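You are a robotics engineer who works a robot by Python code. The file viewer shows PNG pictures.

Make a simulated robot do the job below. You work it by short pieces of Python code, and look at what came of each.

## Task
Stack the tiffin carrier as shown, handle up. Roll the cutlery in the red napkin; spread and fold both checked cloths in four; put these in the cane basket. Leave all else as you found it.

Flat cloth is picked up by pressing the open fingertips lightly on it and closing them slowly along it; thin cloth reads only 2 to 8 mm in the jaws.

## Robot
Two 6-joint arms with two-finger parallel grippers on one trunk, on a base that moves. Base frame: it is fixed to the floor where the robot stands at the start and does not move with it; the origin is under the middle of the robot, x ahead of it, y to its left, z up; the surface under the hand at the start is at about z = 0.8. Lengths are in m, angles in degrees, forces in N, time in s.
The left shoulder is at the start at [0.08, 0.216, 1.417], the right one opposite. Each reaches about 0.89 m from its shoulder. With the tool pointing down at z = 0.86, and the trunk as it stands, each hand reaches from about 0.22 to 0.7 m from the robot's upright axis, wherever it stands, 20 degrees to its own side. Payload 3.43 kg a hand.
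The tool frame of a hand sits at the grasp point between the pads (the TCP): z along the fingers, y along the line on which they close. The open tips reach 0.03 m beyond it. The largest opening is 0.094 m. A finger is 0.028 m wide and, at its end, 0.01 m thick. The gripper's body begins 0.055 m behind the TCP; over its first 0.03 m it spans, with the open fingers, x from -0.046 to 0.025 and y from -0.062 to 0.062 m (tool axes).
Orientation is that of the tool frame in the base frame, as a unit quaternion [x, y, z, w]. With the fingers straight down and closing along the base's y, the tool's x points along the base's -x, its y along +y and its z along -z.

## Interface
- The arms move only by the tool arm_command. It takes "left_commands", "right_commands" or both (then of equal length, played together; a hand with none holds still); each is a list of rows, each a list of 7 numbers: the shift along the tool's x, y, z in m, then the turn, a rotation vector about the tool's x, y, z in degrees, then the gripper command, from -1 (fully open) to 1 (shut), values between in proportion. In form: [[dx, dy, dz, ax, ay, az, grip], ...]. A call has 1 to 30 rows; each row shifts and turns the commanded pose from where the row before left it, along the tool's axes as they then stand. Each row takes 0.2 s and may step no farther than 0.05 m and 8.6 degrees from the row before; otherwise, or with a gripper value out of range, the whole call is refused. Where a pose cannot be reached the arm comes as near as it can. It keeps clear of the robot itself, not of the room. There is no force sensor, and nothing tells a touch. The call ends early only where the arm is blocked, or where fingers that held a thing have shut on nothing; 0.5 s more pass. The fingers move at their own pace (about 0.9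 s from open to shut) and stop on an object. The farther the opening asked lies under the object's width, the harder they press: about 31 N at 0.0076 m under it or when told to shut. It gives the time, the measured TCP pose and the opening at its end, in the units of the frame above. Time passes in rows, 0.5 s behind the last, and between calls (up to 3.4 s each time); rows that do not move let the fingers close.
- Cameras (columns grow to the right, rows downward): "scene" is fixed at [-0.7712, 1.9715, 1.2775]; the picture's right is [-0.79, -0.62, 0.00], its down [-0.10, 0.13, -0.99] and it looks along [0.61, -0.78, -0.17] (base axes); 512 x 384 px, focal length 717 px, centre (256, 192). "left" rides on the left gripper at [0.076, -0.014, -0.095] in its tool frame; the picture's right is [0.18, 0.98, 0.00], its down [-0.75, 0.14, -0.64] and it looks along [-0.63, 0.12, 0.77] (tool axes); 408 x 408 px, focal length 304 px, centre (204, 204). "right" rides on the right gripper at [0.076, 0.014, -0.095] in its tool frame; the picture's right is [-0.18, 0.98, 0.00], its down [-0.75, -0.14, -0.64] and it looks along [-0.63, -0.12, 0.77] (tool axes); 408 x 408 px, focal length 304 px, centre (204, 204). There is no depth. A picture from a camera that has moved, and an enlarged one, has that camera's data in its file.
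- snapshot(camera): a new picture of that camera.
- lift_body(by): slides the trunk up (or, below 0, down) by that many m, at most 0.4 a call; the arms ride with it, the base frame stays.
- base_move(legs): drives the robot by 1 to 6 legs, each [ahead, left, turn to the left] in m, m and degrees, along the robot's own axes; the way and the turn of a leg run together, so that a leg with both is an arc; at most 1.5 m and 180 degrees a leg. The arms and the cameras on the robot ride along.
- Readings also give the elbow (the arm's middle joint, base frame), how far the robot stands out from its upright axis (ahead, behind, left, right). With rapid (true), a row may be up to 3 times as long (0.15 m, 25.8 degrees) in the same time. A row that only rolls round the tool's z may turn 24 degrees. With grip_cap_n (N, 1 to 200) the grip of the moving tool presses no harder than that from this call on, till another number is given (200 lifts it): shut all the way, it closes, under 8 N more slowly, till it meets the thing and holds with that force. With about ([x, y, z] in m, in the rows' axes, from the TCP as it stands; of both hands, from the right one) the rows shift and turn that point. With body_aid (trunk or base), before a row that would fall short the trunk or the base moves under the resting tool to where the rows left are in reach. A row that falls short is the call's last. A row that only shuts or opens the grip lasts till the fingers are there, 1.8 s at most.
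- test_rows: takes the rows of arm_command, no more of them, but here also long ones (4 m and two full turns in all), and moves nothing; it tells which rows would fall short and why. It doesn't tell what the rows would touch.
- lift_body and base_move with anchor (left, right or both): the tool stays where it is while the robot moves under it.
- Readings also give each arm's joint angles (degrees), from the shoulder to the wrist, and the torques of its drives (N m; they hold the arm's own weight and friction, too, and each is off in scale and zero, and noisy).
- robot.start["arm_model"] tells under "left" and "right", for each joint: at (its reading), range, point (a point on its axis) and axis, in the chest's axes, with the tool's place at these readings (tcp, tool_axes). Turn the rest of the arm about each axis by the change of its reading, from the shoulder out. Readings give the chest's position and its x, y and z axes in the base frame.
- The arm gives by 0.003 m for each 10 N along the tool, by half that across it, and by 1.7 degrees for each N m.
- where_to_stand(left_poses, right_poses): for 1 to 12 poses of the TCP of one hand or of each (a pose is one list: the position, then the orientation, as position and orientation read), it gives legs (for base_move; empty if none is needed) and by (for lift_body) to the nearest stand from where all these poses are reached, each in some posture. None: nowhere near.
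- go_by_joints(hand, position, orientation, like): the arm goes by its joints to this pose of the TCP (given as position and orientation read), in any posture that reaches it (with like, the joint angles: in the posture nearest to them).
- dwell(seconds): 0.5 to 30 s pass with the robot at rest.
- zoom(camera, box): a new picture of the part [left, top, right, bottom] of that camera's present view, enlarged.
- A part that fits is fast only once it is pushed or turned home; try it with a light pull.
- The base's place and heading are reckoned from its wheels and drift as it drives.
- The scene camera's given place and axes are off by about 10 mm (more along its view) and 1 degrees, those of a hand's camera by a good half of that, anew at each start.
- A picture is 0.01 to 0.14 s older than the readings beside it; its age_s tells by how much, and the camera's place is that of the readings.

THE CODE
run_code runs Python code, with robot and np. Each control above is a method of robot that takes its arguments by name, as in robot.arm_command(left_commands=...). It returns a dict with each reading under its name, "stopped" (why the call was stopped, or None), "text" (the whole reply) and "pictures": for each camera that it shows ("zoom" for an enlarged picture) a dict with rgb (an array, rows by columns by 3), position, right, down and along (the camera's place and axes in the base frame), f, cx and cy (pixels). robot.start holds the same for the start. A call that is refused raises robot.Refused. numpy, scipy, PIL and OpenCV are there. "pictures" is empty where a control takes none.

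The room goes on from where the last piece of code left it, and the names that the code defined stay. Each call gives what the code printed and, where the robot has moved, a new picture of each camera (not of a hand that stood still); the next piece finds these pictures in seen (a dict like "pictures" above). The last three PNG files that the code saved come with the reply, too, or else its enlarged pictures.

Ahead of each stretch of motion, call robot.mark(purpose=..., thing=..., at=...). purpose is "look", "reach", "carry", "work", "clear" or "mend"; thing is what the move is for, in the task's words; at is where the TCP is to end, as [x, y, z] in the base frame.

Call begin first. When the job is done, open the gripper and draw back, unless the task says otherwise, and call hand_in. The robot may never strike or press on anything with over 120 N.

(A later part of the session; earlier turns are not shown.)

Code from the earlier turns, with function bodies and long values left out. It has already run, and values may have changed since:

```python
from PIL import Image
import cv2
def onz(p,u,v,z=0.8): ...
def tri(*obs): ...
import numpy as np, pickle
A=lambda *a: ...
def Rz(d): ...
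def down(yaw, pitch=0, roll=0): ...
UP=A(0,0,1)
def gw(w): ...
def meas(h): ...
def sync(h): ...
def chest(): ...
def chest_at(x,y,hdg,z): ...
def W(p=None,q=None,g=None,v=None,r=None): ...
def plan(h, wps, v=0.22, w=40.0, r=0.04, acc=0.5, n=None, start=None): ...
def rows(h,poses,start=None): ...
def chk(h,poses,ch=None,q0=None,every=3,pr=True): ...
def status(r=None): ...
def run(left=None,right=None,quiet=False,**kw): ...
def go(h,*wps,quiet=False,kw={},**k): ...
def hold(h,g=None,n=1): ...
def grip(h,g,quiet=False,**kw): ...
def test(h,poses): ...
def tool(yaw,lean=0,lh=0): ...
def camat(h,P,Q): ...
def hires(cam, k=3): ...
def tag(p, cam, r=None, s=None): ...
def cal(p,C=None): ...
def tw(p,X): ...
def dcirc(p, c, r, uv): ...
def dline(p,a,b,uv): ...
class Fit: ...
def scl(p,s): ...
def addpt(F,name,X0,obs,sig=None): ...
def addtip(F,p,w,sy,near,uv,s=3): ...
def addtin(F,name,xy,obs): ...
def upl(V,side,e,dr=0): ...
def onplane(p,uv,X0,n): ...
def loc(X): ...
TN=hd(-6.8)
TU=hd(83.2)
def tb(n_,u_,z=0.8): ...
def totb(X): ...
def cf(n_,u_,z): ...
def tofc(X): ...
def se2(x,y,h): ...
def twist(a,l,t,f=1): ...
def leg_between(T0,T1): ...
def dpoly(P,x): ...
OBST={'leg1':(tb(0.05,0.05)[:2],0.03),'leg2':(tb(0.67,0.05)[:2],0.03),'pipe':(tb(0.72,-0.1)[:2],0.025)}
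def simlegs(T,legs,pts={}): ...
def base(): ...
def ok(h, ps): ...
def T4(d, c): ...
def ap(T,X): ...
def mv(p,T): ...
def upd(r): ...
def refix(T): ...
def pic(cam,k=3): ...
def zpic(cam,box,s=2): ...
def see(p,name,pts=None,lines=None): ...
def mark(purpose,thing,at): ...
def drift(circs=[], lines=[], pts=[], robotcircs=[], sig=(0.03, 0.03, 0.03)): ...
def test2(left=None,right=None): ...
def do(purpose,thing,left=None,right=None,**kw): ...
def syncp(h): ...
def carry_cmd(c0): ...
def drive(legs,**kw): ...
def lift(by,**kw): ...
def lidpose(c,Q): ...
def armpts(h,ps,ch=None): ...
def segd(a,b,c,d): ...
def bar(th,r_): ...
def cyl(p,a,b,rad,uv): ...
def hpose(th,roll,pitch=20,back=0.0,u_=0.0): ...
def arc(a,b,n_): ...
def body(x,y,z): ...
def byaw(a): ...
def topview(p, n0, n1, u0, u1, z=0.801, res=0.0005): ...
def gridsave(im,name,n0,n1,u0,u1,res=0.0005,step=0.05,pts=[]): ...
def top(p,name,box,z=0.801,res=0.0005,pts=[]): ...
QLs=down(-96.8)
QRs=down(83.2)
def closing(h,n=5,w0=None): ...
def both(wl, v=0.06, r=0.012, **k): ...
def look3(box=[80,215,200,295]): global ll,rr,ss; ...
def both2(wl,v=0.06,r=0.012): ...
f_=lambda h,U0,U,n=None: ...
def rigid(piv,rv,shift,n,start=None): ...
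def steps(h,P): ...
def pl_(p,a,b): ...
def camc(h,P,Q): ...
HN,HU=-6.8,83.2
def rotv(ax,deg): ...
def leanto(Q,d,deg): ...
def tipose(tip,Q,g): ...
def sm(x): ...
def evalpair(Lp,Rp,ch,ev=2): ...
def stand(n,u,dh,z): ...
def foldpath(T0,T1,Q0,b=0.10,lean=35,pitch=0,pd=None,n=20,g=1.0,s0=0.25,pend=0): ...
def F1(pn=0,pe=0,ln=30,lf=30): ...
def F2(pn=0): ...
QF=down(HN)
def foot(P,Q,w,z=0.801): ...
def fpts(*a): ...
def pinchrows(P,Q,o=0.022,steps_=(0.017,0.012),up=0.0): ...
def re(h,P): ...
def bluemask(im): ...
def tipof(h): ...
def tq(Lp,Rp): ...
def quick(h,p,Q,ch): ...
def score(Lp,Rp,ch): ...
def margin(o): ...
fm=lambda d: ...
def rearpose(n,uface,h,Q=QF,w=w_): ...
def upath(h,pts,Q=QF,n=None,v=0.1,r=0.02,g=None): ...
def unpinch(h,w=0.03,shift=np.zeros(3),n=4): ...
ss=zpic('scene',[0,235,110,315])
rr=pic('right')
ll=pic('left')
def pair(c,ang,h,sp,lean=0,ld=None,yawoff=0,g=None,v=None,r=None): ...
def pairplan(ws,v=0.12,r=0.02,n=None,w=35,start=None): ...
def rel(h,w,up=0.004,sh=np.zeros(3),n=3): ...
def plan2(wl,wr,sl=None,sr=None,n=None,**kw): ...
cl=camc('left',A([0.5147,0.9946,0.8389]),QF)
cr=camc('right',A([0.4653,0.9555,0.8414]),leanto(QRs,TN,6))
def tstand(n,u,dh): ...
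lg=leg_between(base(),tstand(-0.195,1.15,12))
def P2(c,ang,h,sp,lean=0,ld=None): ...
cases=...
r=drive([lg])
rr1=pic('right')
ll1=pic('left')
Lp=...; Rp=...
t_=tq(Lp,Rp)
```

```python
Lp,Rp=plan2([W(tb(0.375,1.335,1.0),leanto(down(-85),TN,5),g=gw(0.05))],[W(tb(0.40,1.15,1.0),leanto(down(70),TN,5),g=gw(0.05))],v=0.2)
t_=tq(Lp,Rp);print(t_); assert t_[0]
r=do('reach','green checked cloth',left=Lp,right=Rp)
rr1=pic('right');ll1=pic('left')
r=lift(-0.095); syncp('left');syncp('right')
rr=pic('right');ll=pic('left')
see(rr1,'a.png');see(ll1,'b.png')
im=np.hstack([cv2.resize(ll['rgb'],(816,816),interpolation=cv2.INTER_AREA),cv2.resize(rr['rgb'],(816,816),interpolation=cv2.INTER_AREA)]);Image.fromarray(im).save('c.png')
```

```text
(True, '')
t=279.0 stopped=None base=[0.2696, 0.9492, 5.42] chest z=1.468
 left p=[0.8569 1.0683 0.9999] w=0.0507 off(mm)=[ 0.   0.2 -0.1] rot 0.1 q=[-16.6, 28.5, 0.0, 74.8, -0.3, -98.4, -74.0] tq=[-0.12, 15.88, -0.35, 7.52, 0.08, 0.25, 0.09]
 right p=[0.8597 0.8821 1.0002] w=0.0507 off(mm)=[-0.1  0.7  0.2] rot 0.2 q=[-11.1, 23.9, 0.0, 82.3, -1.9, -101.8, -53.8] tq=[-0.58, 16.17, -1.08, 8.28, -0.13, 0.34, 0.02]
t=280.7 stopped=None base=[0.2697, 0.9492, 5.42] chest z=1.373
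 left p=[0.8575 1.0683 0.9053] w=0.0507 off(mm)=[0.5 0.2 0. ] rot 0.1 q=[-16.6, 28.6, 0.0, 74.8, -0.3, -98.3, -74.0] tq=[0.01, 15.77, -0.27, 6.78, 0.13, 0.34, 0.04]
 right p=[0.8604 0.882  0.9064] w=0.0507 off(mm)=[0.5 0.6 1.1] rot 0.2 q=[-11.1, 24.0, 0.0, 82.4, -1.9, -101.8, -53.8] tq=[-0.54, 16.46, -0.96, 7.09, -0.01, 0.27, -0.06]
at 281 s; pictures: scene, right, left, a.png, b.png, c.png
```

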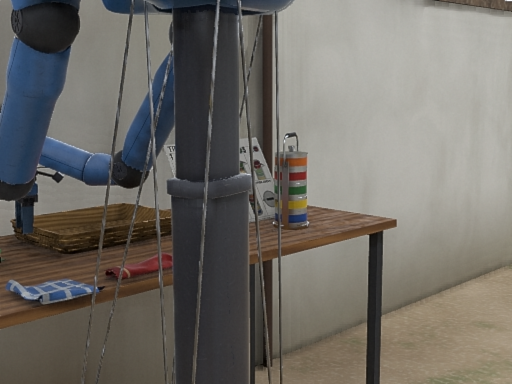

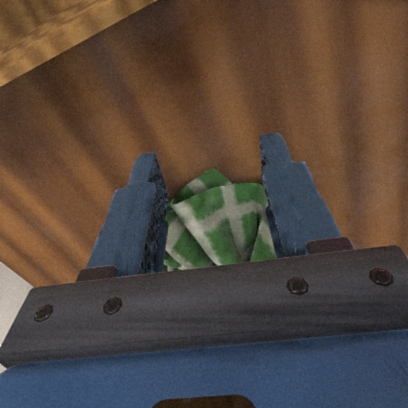

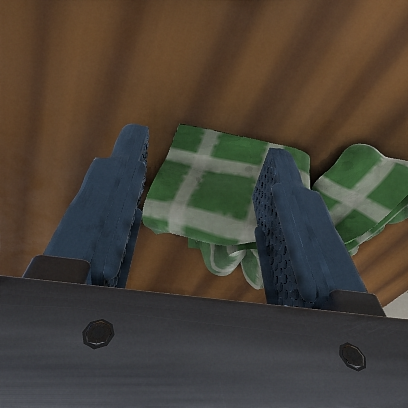

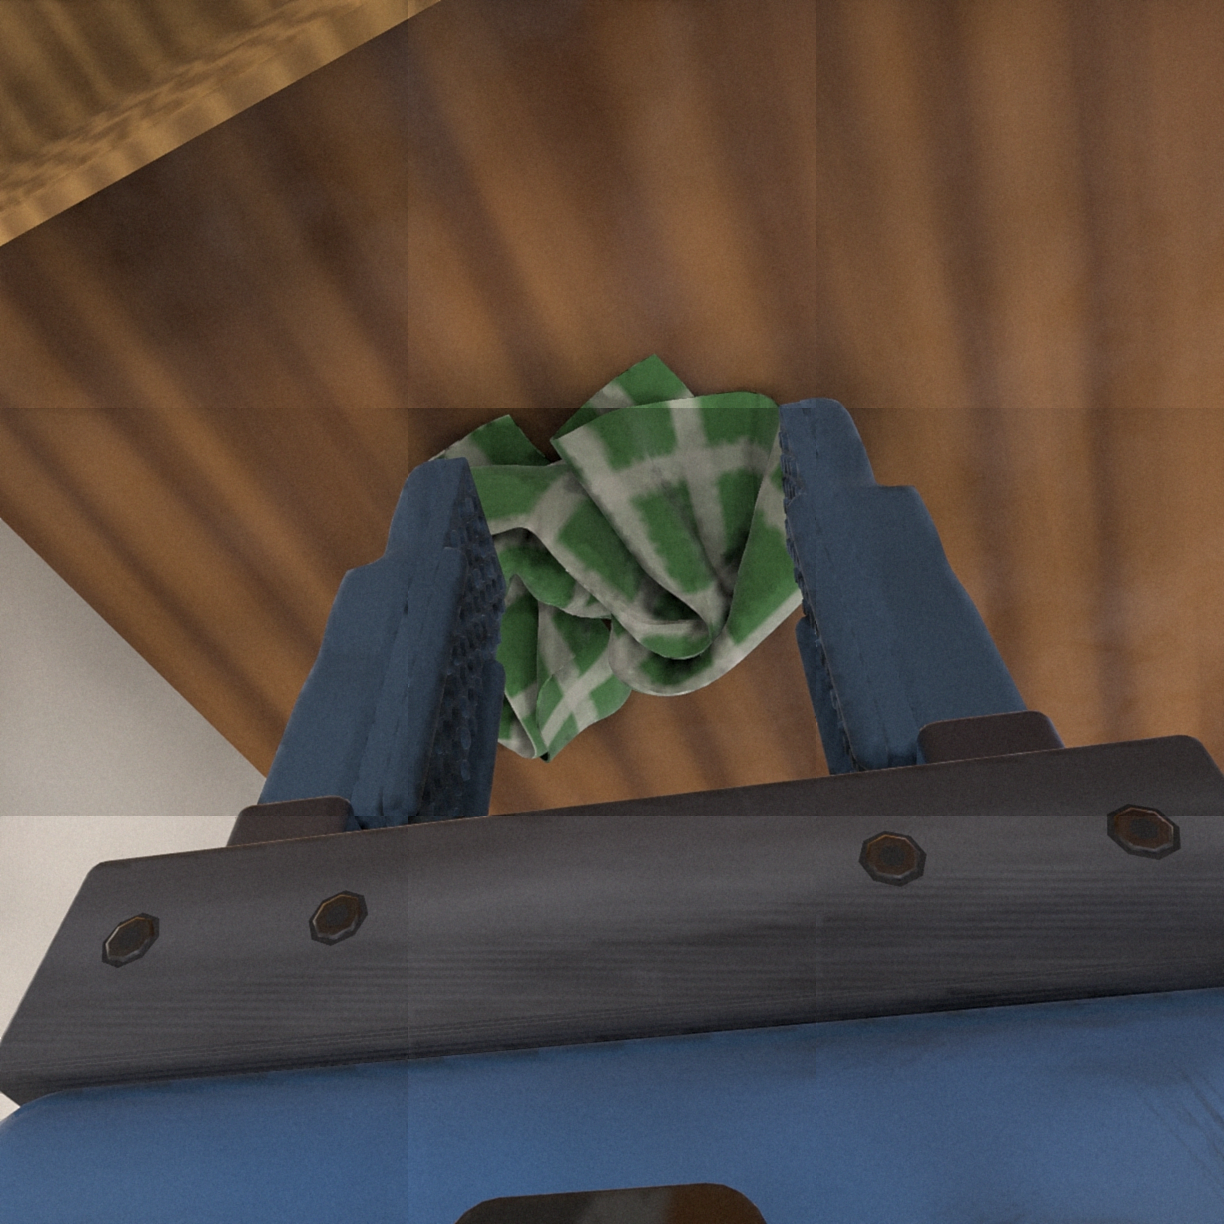

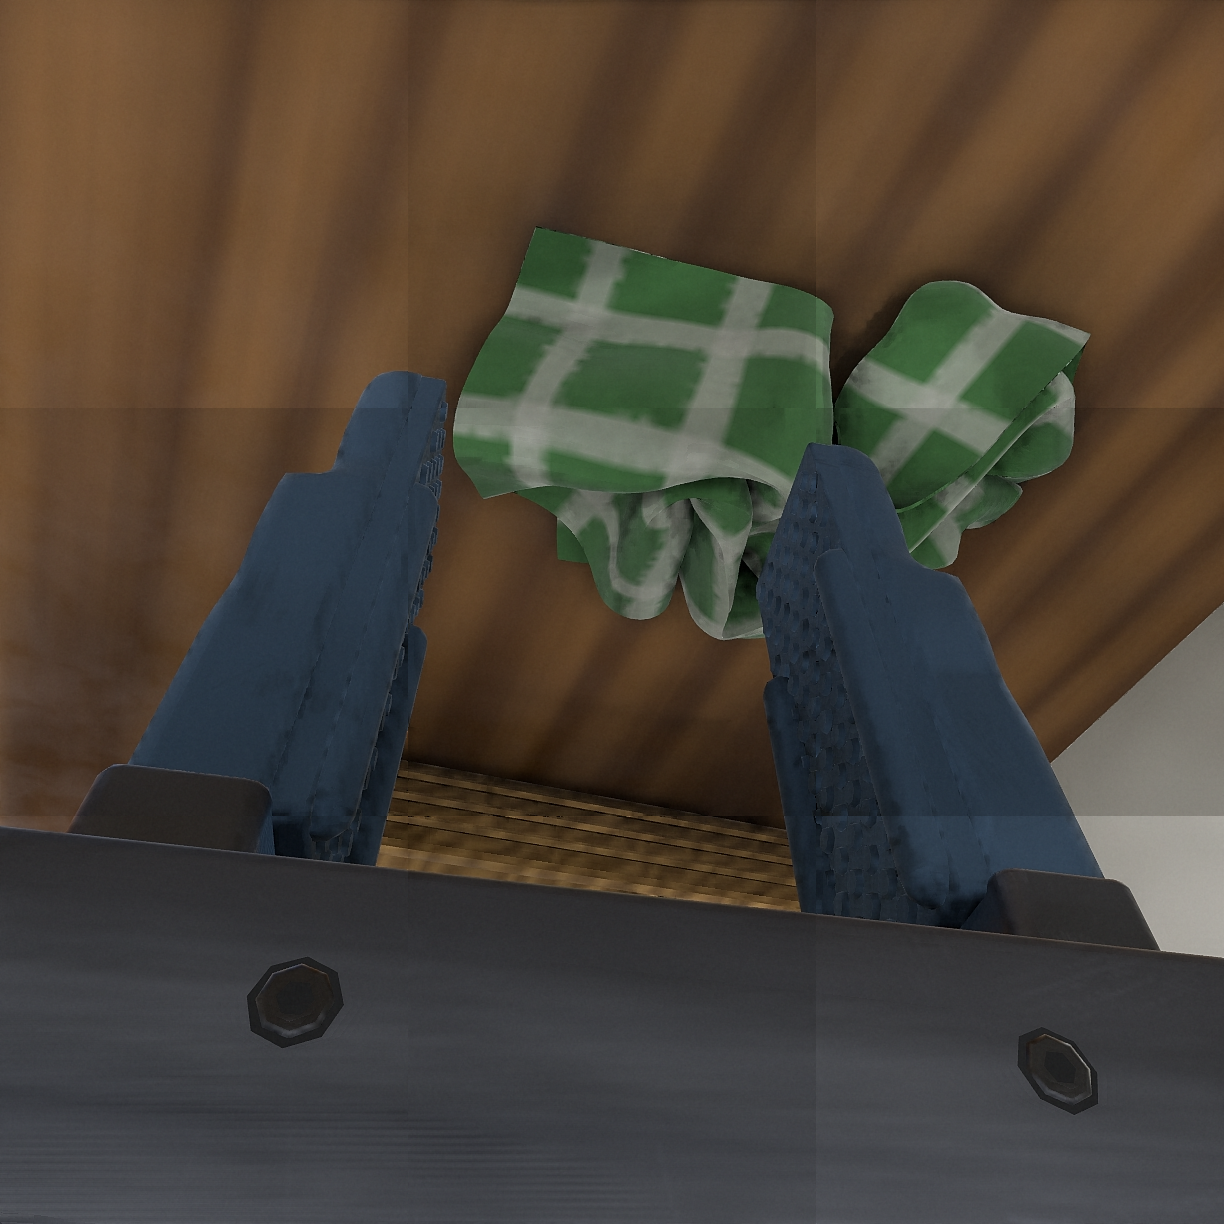

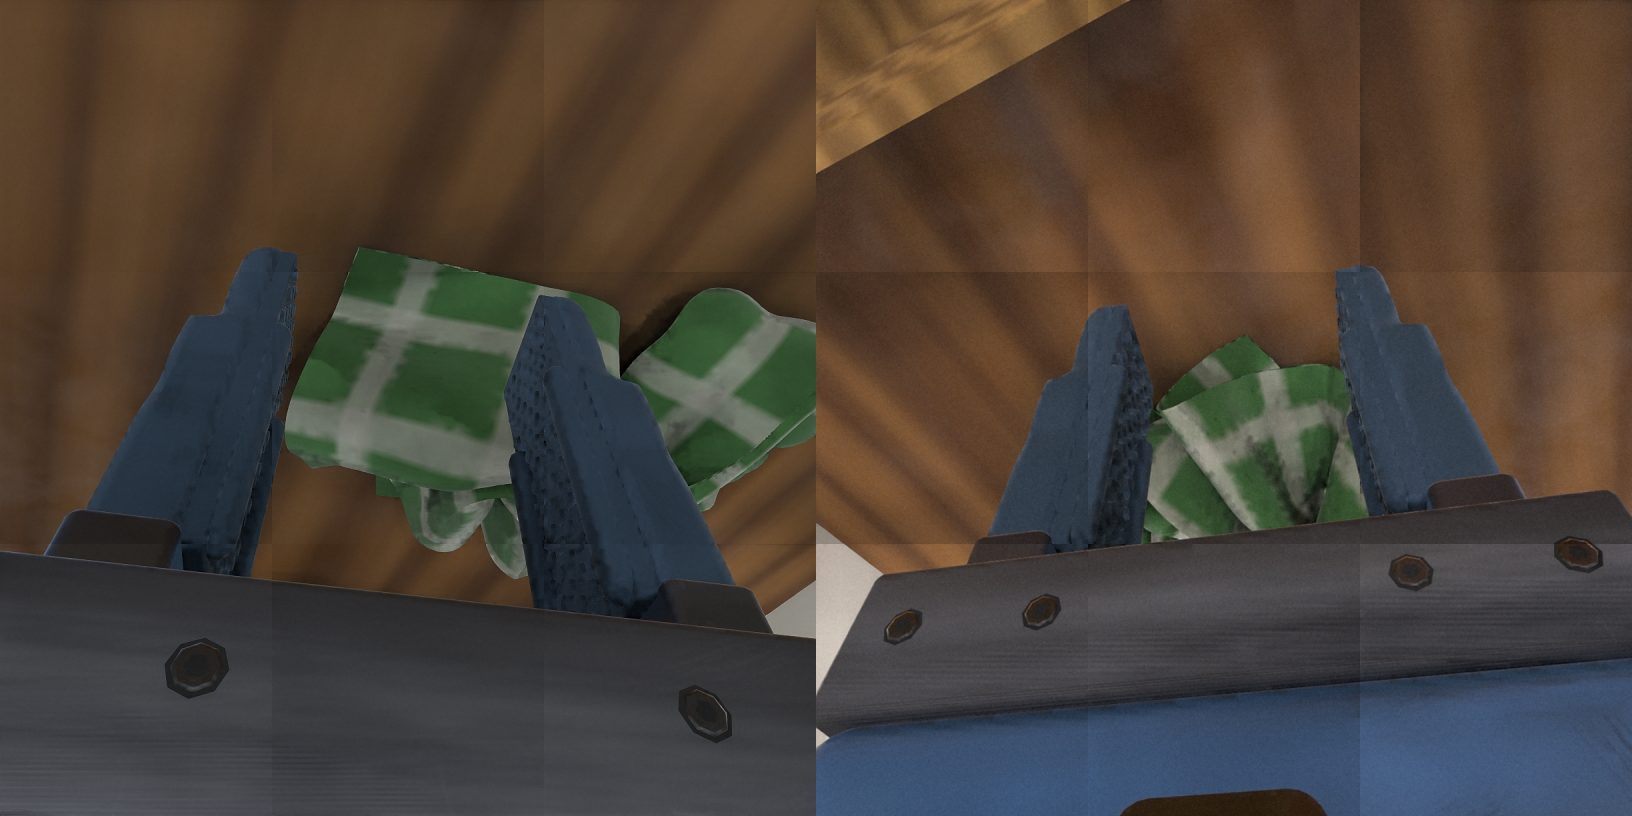

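```python
print('A',totb(onz(cal(ll),539,371,0.801)).round(4),totb(onz(cal(ll1),535,227,0.801)).round(4),'B',totb(onz(cal(rr1),655,355,0.801)).round(4),'C',totb(onz(cal(rr1),510,415,0.801)).round(4))
for nm,a,b in [('stripe cross',(cal(ll1),590,320),(cal(ll),611,478)),('stripe cross2',(cal(ll1),535,432),(cal(ll),535,672)),('sharp',(cal(rr1),552,440),(cal(rr),516,615))]:
    X,e=tri(a,b);print(nm,totb(X).round(4),np.round(e,4))
QA=down(-96.8+5); PA=tb(0.398,1.309,0.830)
top(ll,'a.png',(0.34,0.50,1.22,1.38),0.801,0.0002,pts=fpts(PA,QA,0.042))
top(rr1,'b.png',(0.34,0.62,1.12,1.40),0.801,0.0003)
```

```text
A [0.3744 1.3156 0.801 ] [0.3744 1.3154 0.801 ] B [0.4246 1.1986 0.801 ] C [0.4835 1.2009 0.801 ]
stripe cross [0.4014 1.2928 0.7977] [0.0001 0.0001]
stripe cross2 [0.3849 1.2812 0.8601] [0.0004 0.0004]
sharp [0.4646 1.2054 0.8239] [0.0005 0.0005]
at 281 s; pictures: a.png, b.png
```

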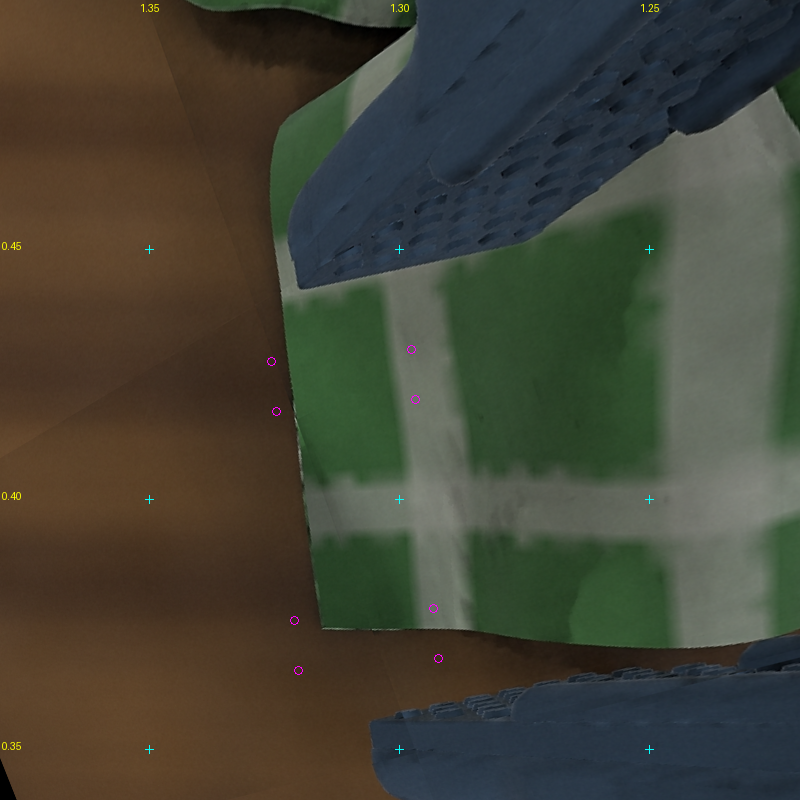

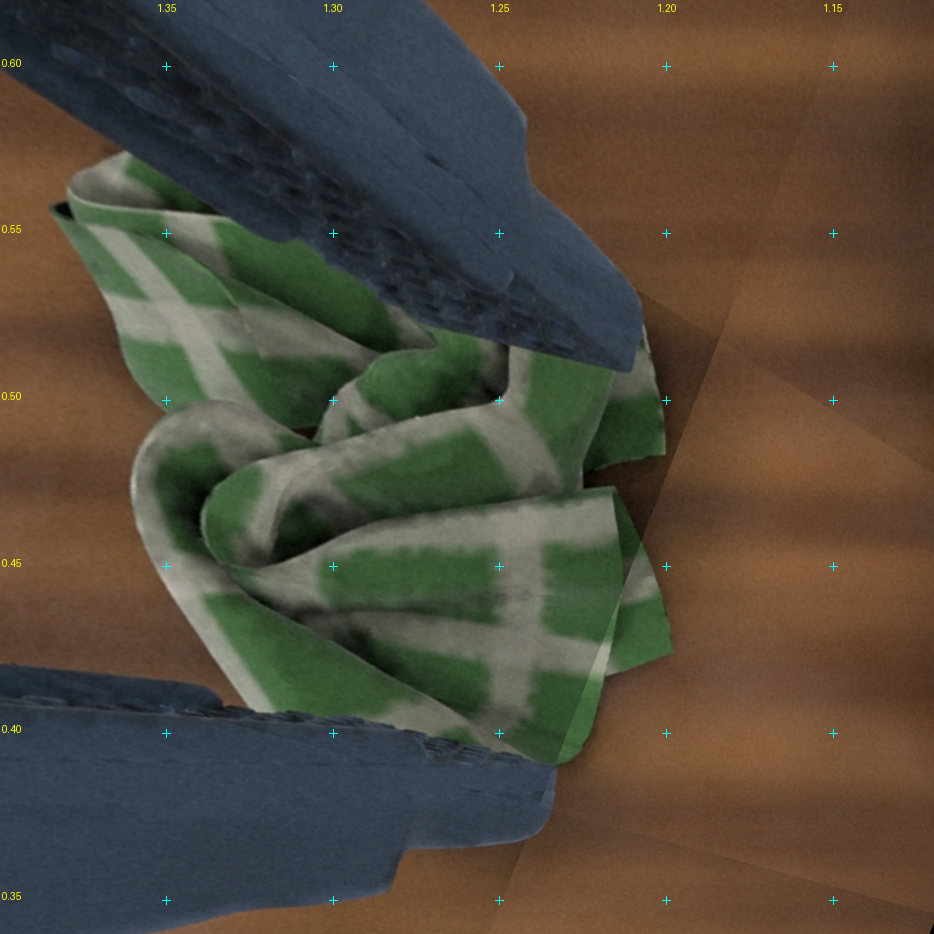

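```python
o_=0.040; PA=tb(0.3995,1.311,0.830)
Lp=plan('left',[W(PA+UP*0.05+TU*0.012,QA,g=gw(o_)),W(PA+UP*0.012+TU*0.002),W(PA,v=0.03)],v=0.1,r=0.01)
print(len(Lp))
r=do('reach','green checked cloth',left=Lp)
r=do('reach','green checked cloth',left=hold('left',1.0,2),grip_cap_n=7)
ll=pic('left');rr=pic('right');see(ll,'a.png');see(rr,'b.png')
```

```text
7
t=282.5 stopped=None base=[0.2696, 0.9492, 5.42] chest z=1.373
 left p=[0.8786 1.0414 0.8318] w=0.0398 off(mm)=[0.2 0.1 1.8] rot 0.3 q=[-18.7, 39.2, 0.0, 43.2, 0.2, -82.3, -78.7] tq=[0.88, 16.16, -0.4, 5.95, 0.13, 0.22, 0.02]
 right p=[0.8598 0.882  0.9057] w=0.0507 off(mm)=[-0.6  0.  -0.7] rot 0.2 q=[-11.1, 23.9, 0.0, 82.3, -1.9, -101.7, -53.8] tq=[-0.08, 17.45, -0.83, 7.15, -0.16, 0.3, 0.0]
t=285.5 stopped=None base=[0.2697, 0.9492, 5.42] chest z=1.373
 left p=[0.879  1.041  0.8317] w=0.0024 off(mm)=[ 0.6 -0.3  1.7] rot 0.2 q=[-18.8, 39.1, 0.0, 43.3, -0.1, -82.3, -78.6] tq=[-0.51, 15.74, -0.19, 5.44, 0.25, -0.06, 0.1]
 right p=[0.8601 0.882  0.9054] w=0.0507 off(mm)=[-0.3  0.  -1. ] rot 0.2 q=[-11.1, 23.9, 0.0, 82.3, -1.9, -101.7, -53.8] tq=[0.18, 16.97, -1.17, 6.68, -0.16, 0.2, -0.13]
at 286 s; pictures: scene, left, a.png, b.png
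```

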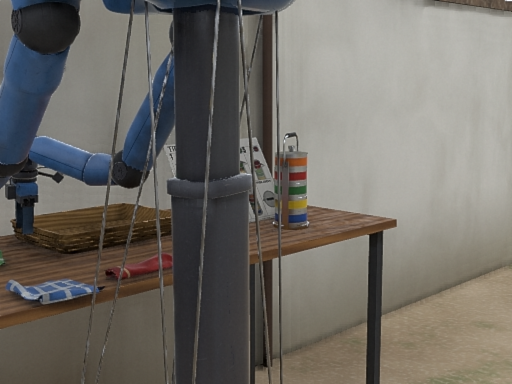

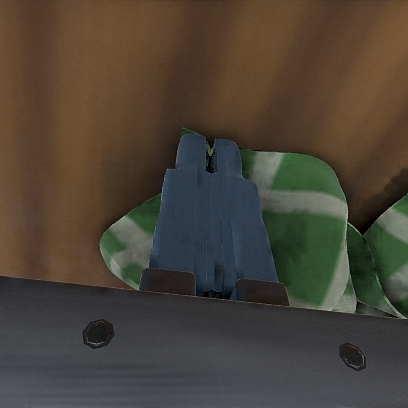

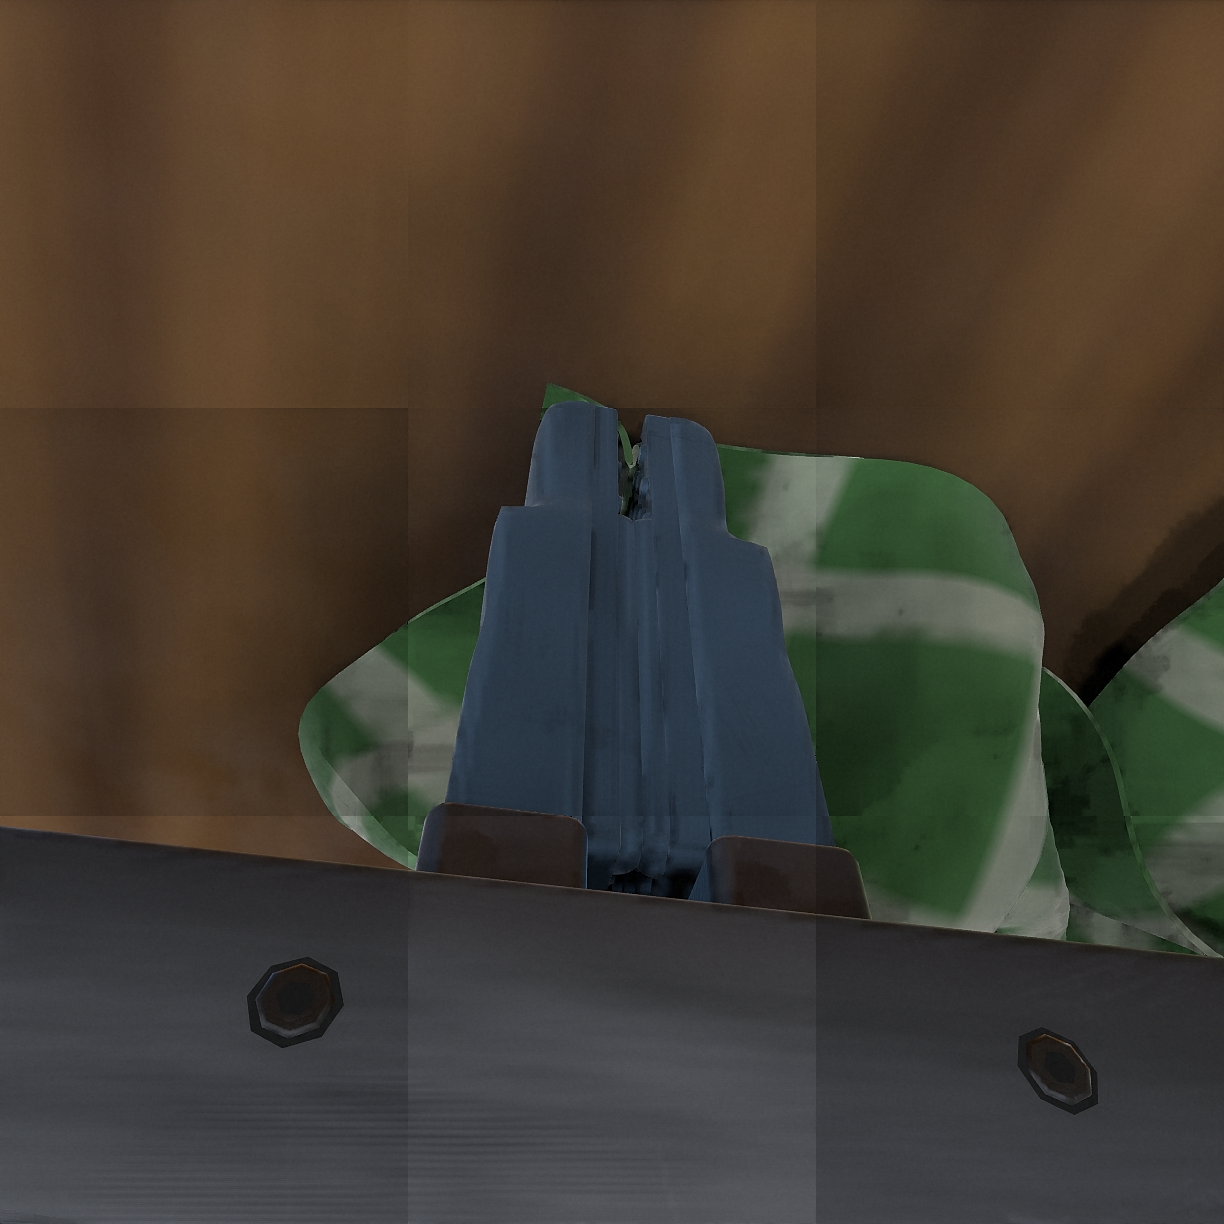

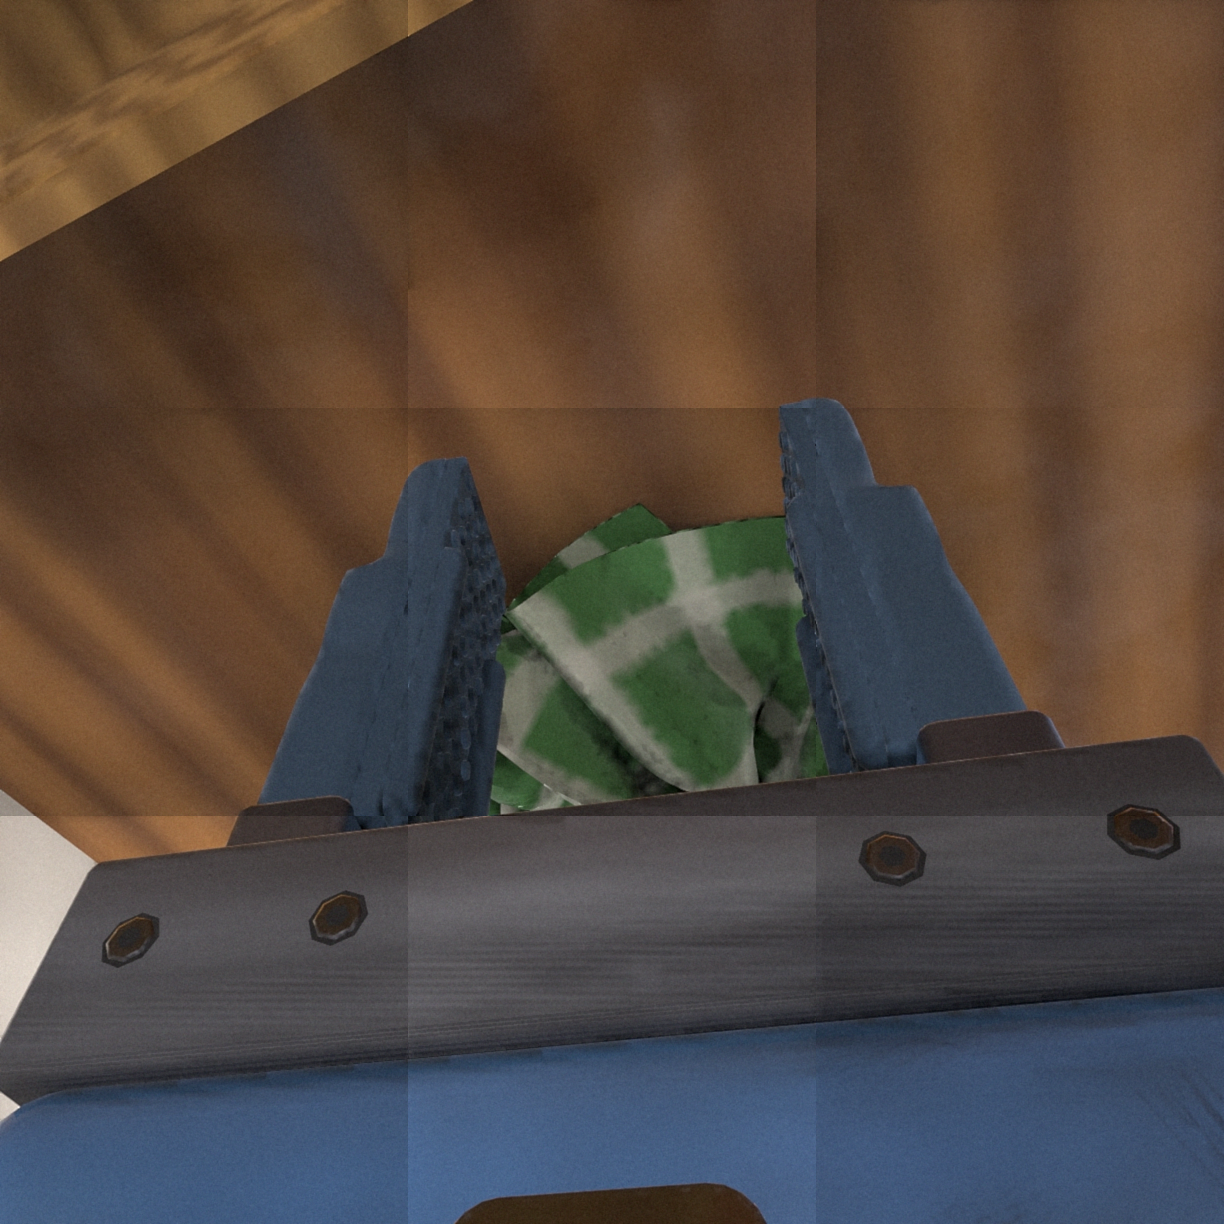

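```python
Lp=plan('left',[W(tb(0.402,1.325,0.88)),W(tb(0.425,1.375,1.0),leanto(QA,TN,10))],v=0.12)
t_=tq(Lp,None);print(t_); assert t_[0]
r=do('work','green checked cloth',left=Lp,grip_cap_n=20)
ll=pic('left');rr=pic('right');see(ll,'a.png');see(rr,'b.png'); ss=zpic('scene',[0,185,100,285]);see(ss,'c.png')
```

```text
(True, '')
t=288.1 stopped=None base=[0.2696, 0.9492, 5.42] chest z=1.373
 left p=[0.9115 1.1014 0.9991] w=0.0027 off(mm)=[ 0.2 -0.5 -0.9] rot 0.4 q=[-12.3, 37.3, 0.0, 76.4, 0.0, -104.1, -85.1] tq=[0.04, 18.17, 0.02, 7.33, 0.11, 0.42, 0.06]
 right p=[0.8603 0.8819 0.9052] w=0.0507 off(mm)=[-0.1 -0.1 -1.2] rot 0.2 q=[-11.1, 23.9, 0.0, 82.3, -1.9, -101.7, -53.8] tq=[-0.4, 16.56, -1.4, 7.42, -0.05, 0.2, 0.01]
at 289 s; pictures: scene, left, a.png, b.png, c.png
```

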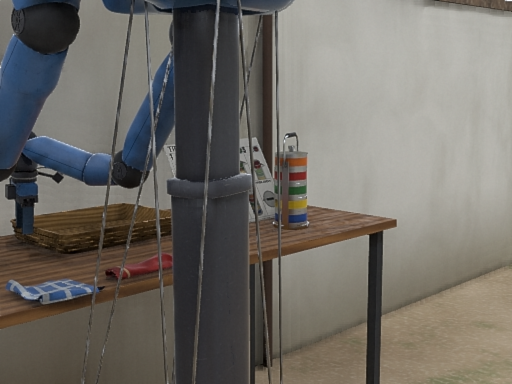

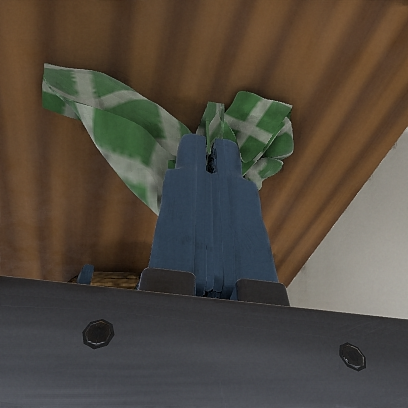

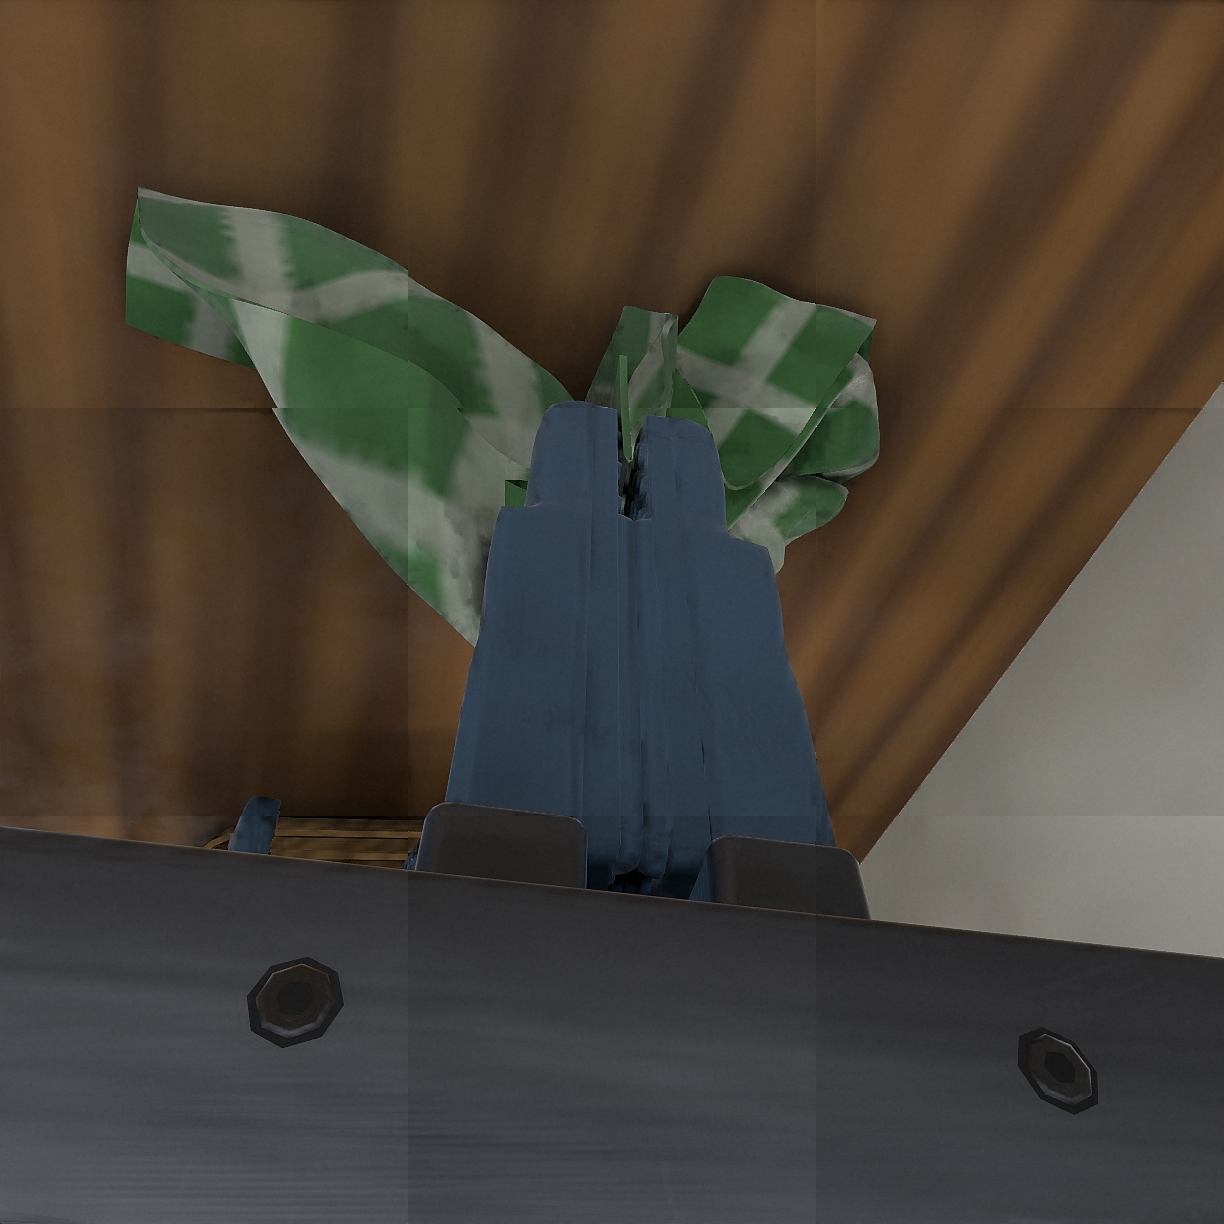

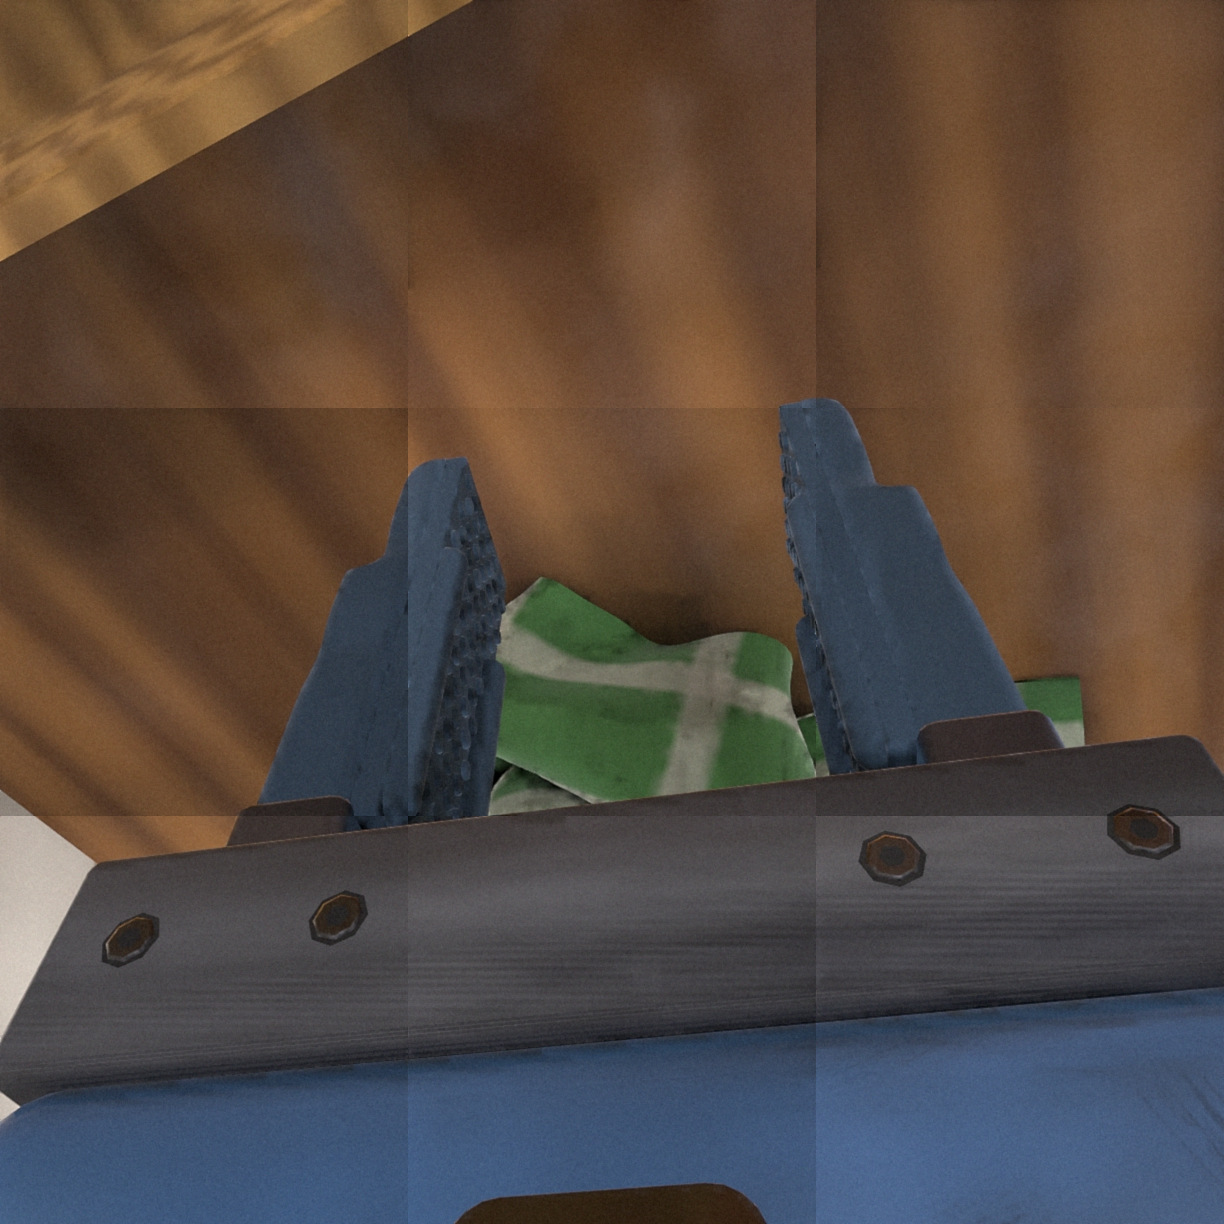

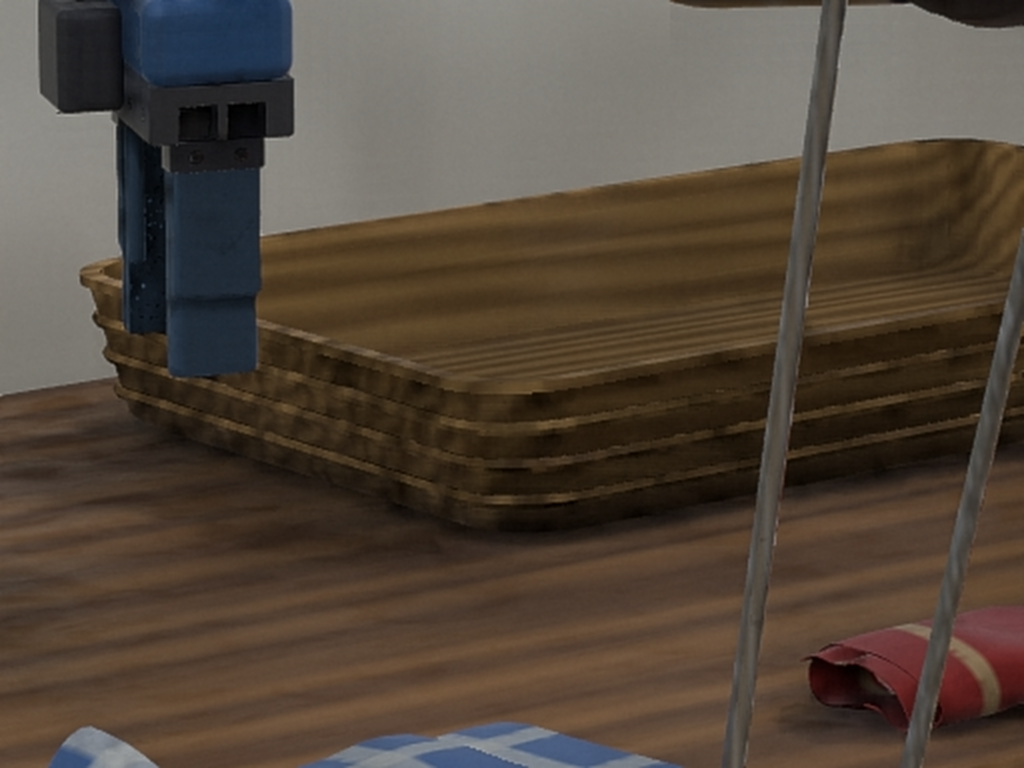

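```python
print('B',totb(onz(cal(ll),127,325,0.801)).round(4),totb(onz(cal(rr),1080,676,0.801)).round(4))
print('sharp',totb(onz(cal(ll),138,188,0.805)).round(4),'C',totb(onz(cal(rr),543,577,0.801)).round(4),totb(onz(cal(ll),506,481,0.801)).round(4))
top(ll,'a.png',(0.22,0.62,1.16,1.46),0.802,0.0004)
z3=zpic('left',[30,50,170,190]); see(z3,'b.png')
```

```text
B [0.3245 1.3033 0.801 ] [0.3241 1.3016 0.801 ]
sharp [0.3304 1.3459 0.805 ] C [0.4615 1.2107 0.801 ] [0.4472 1.2673 0.801 ]
at 289 s; pictures: a.png, b.png
```

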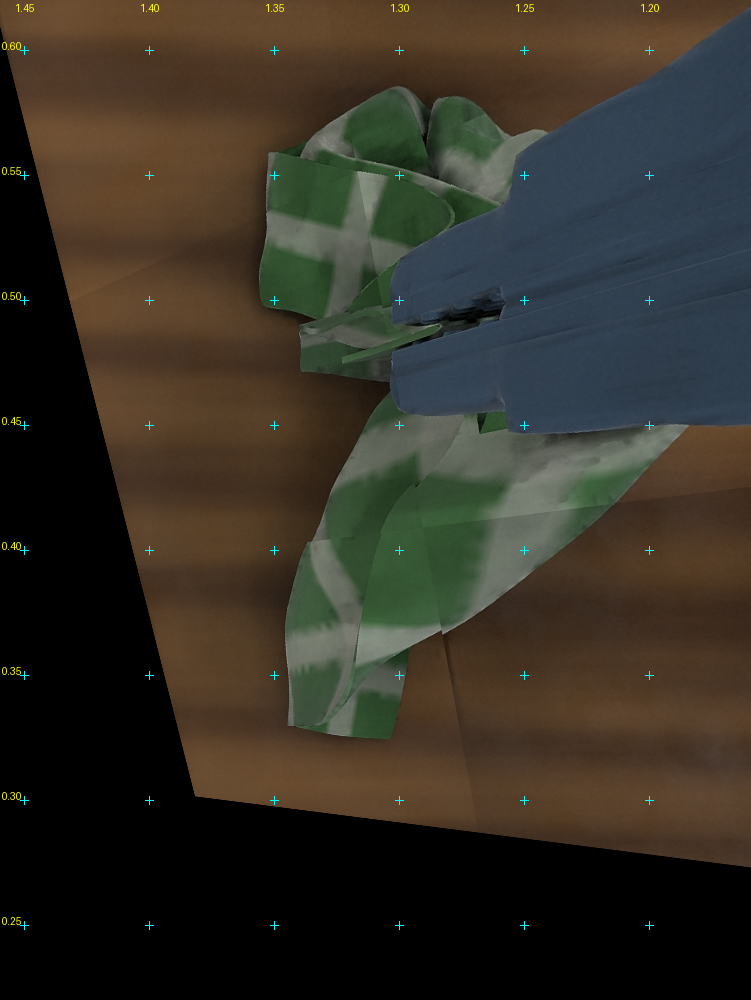

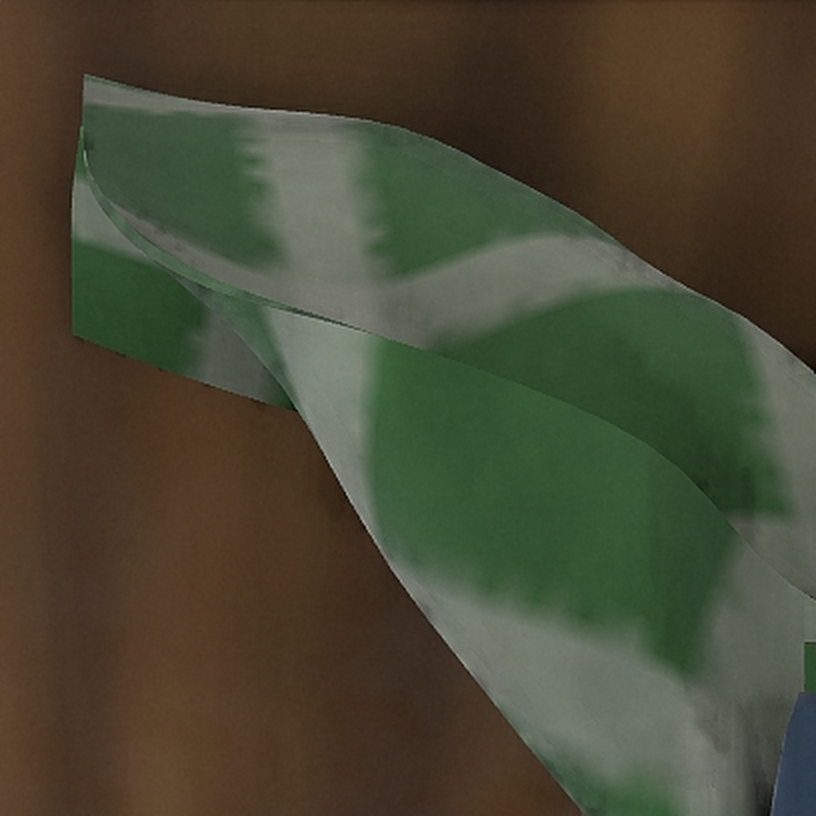

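```python
Lp,Rp=plan2([W(tb(0.385,1.46,0.99)),W(tb(0.355,1.53,0.965),leanto(down(-96.8),TN,8))],[W(tb(0.335,1.235,0.915),down(80),g=gw(0.04))],v=0.12)
t_=tq(Lp,Rp);print(len(Lp),t_); assert t_[0]
r=do('work','green checked cloth',left=Lp,right=Rp)
ll=pic('left');rr=pic('right');see(ll,'a.png');see(rr,'b.png')
top(rr,'c.png',(0.24,0.52,1.20,1.48),0.802,0.0003)
```

```text
9 (True, '')
t=291.1 stopped=None base=[0.2697, 0.9492, 5.42] chest z=1.373
 left p=[0.8599 1.2628 0.964 ] w=0.0027 off(mm)=[-0.2 -1.3 -1. ] rot 0.4 q=[5.1, 28.9, 0.0, 84.8, 2.3, -105.9, -106.8] tq=[0.45, 15.67, -0.02, 7.57, 0.19, 0.38, 0.01]
 right p=[0.805  0.9733 0.9137] w=0.0415 off(mm)=[-0.3 -0.2 -1.3] rot 0.3 q=[-22.4, 23.9, 0.0, 84.1, 0.1, -107.7, -52.0] tq=[-0.08, 17.72, -0.99, 7.33, 0.0, 0.14, -0.04]
at 291 s; pictures: scene, right, left, a.png, b.png, c.png
```

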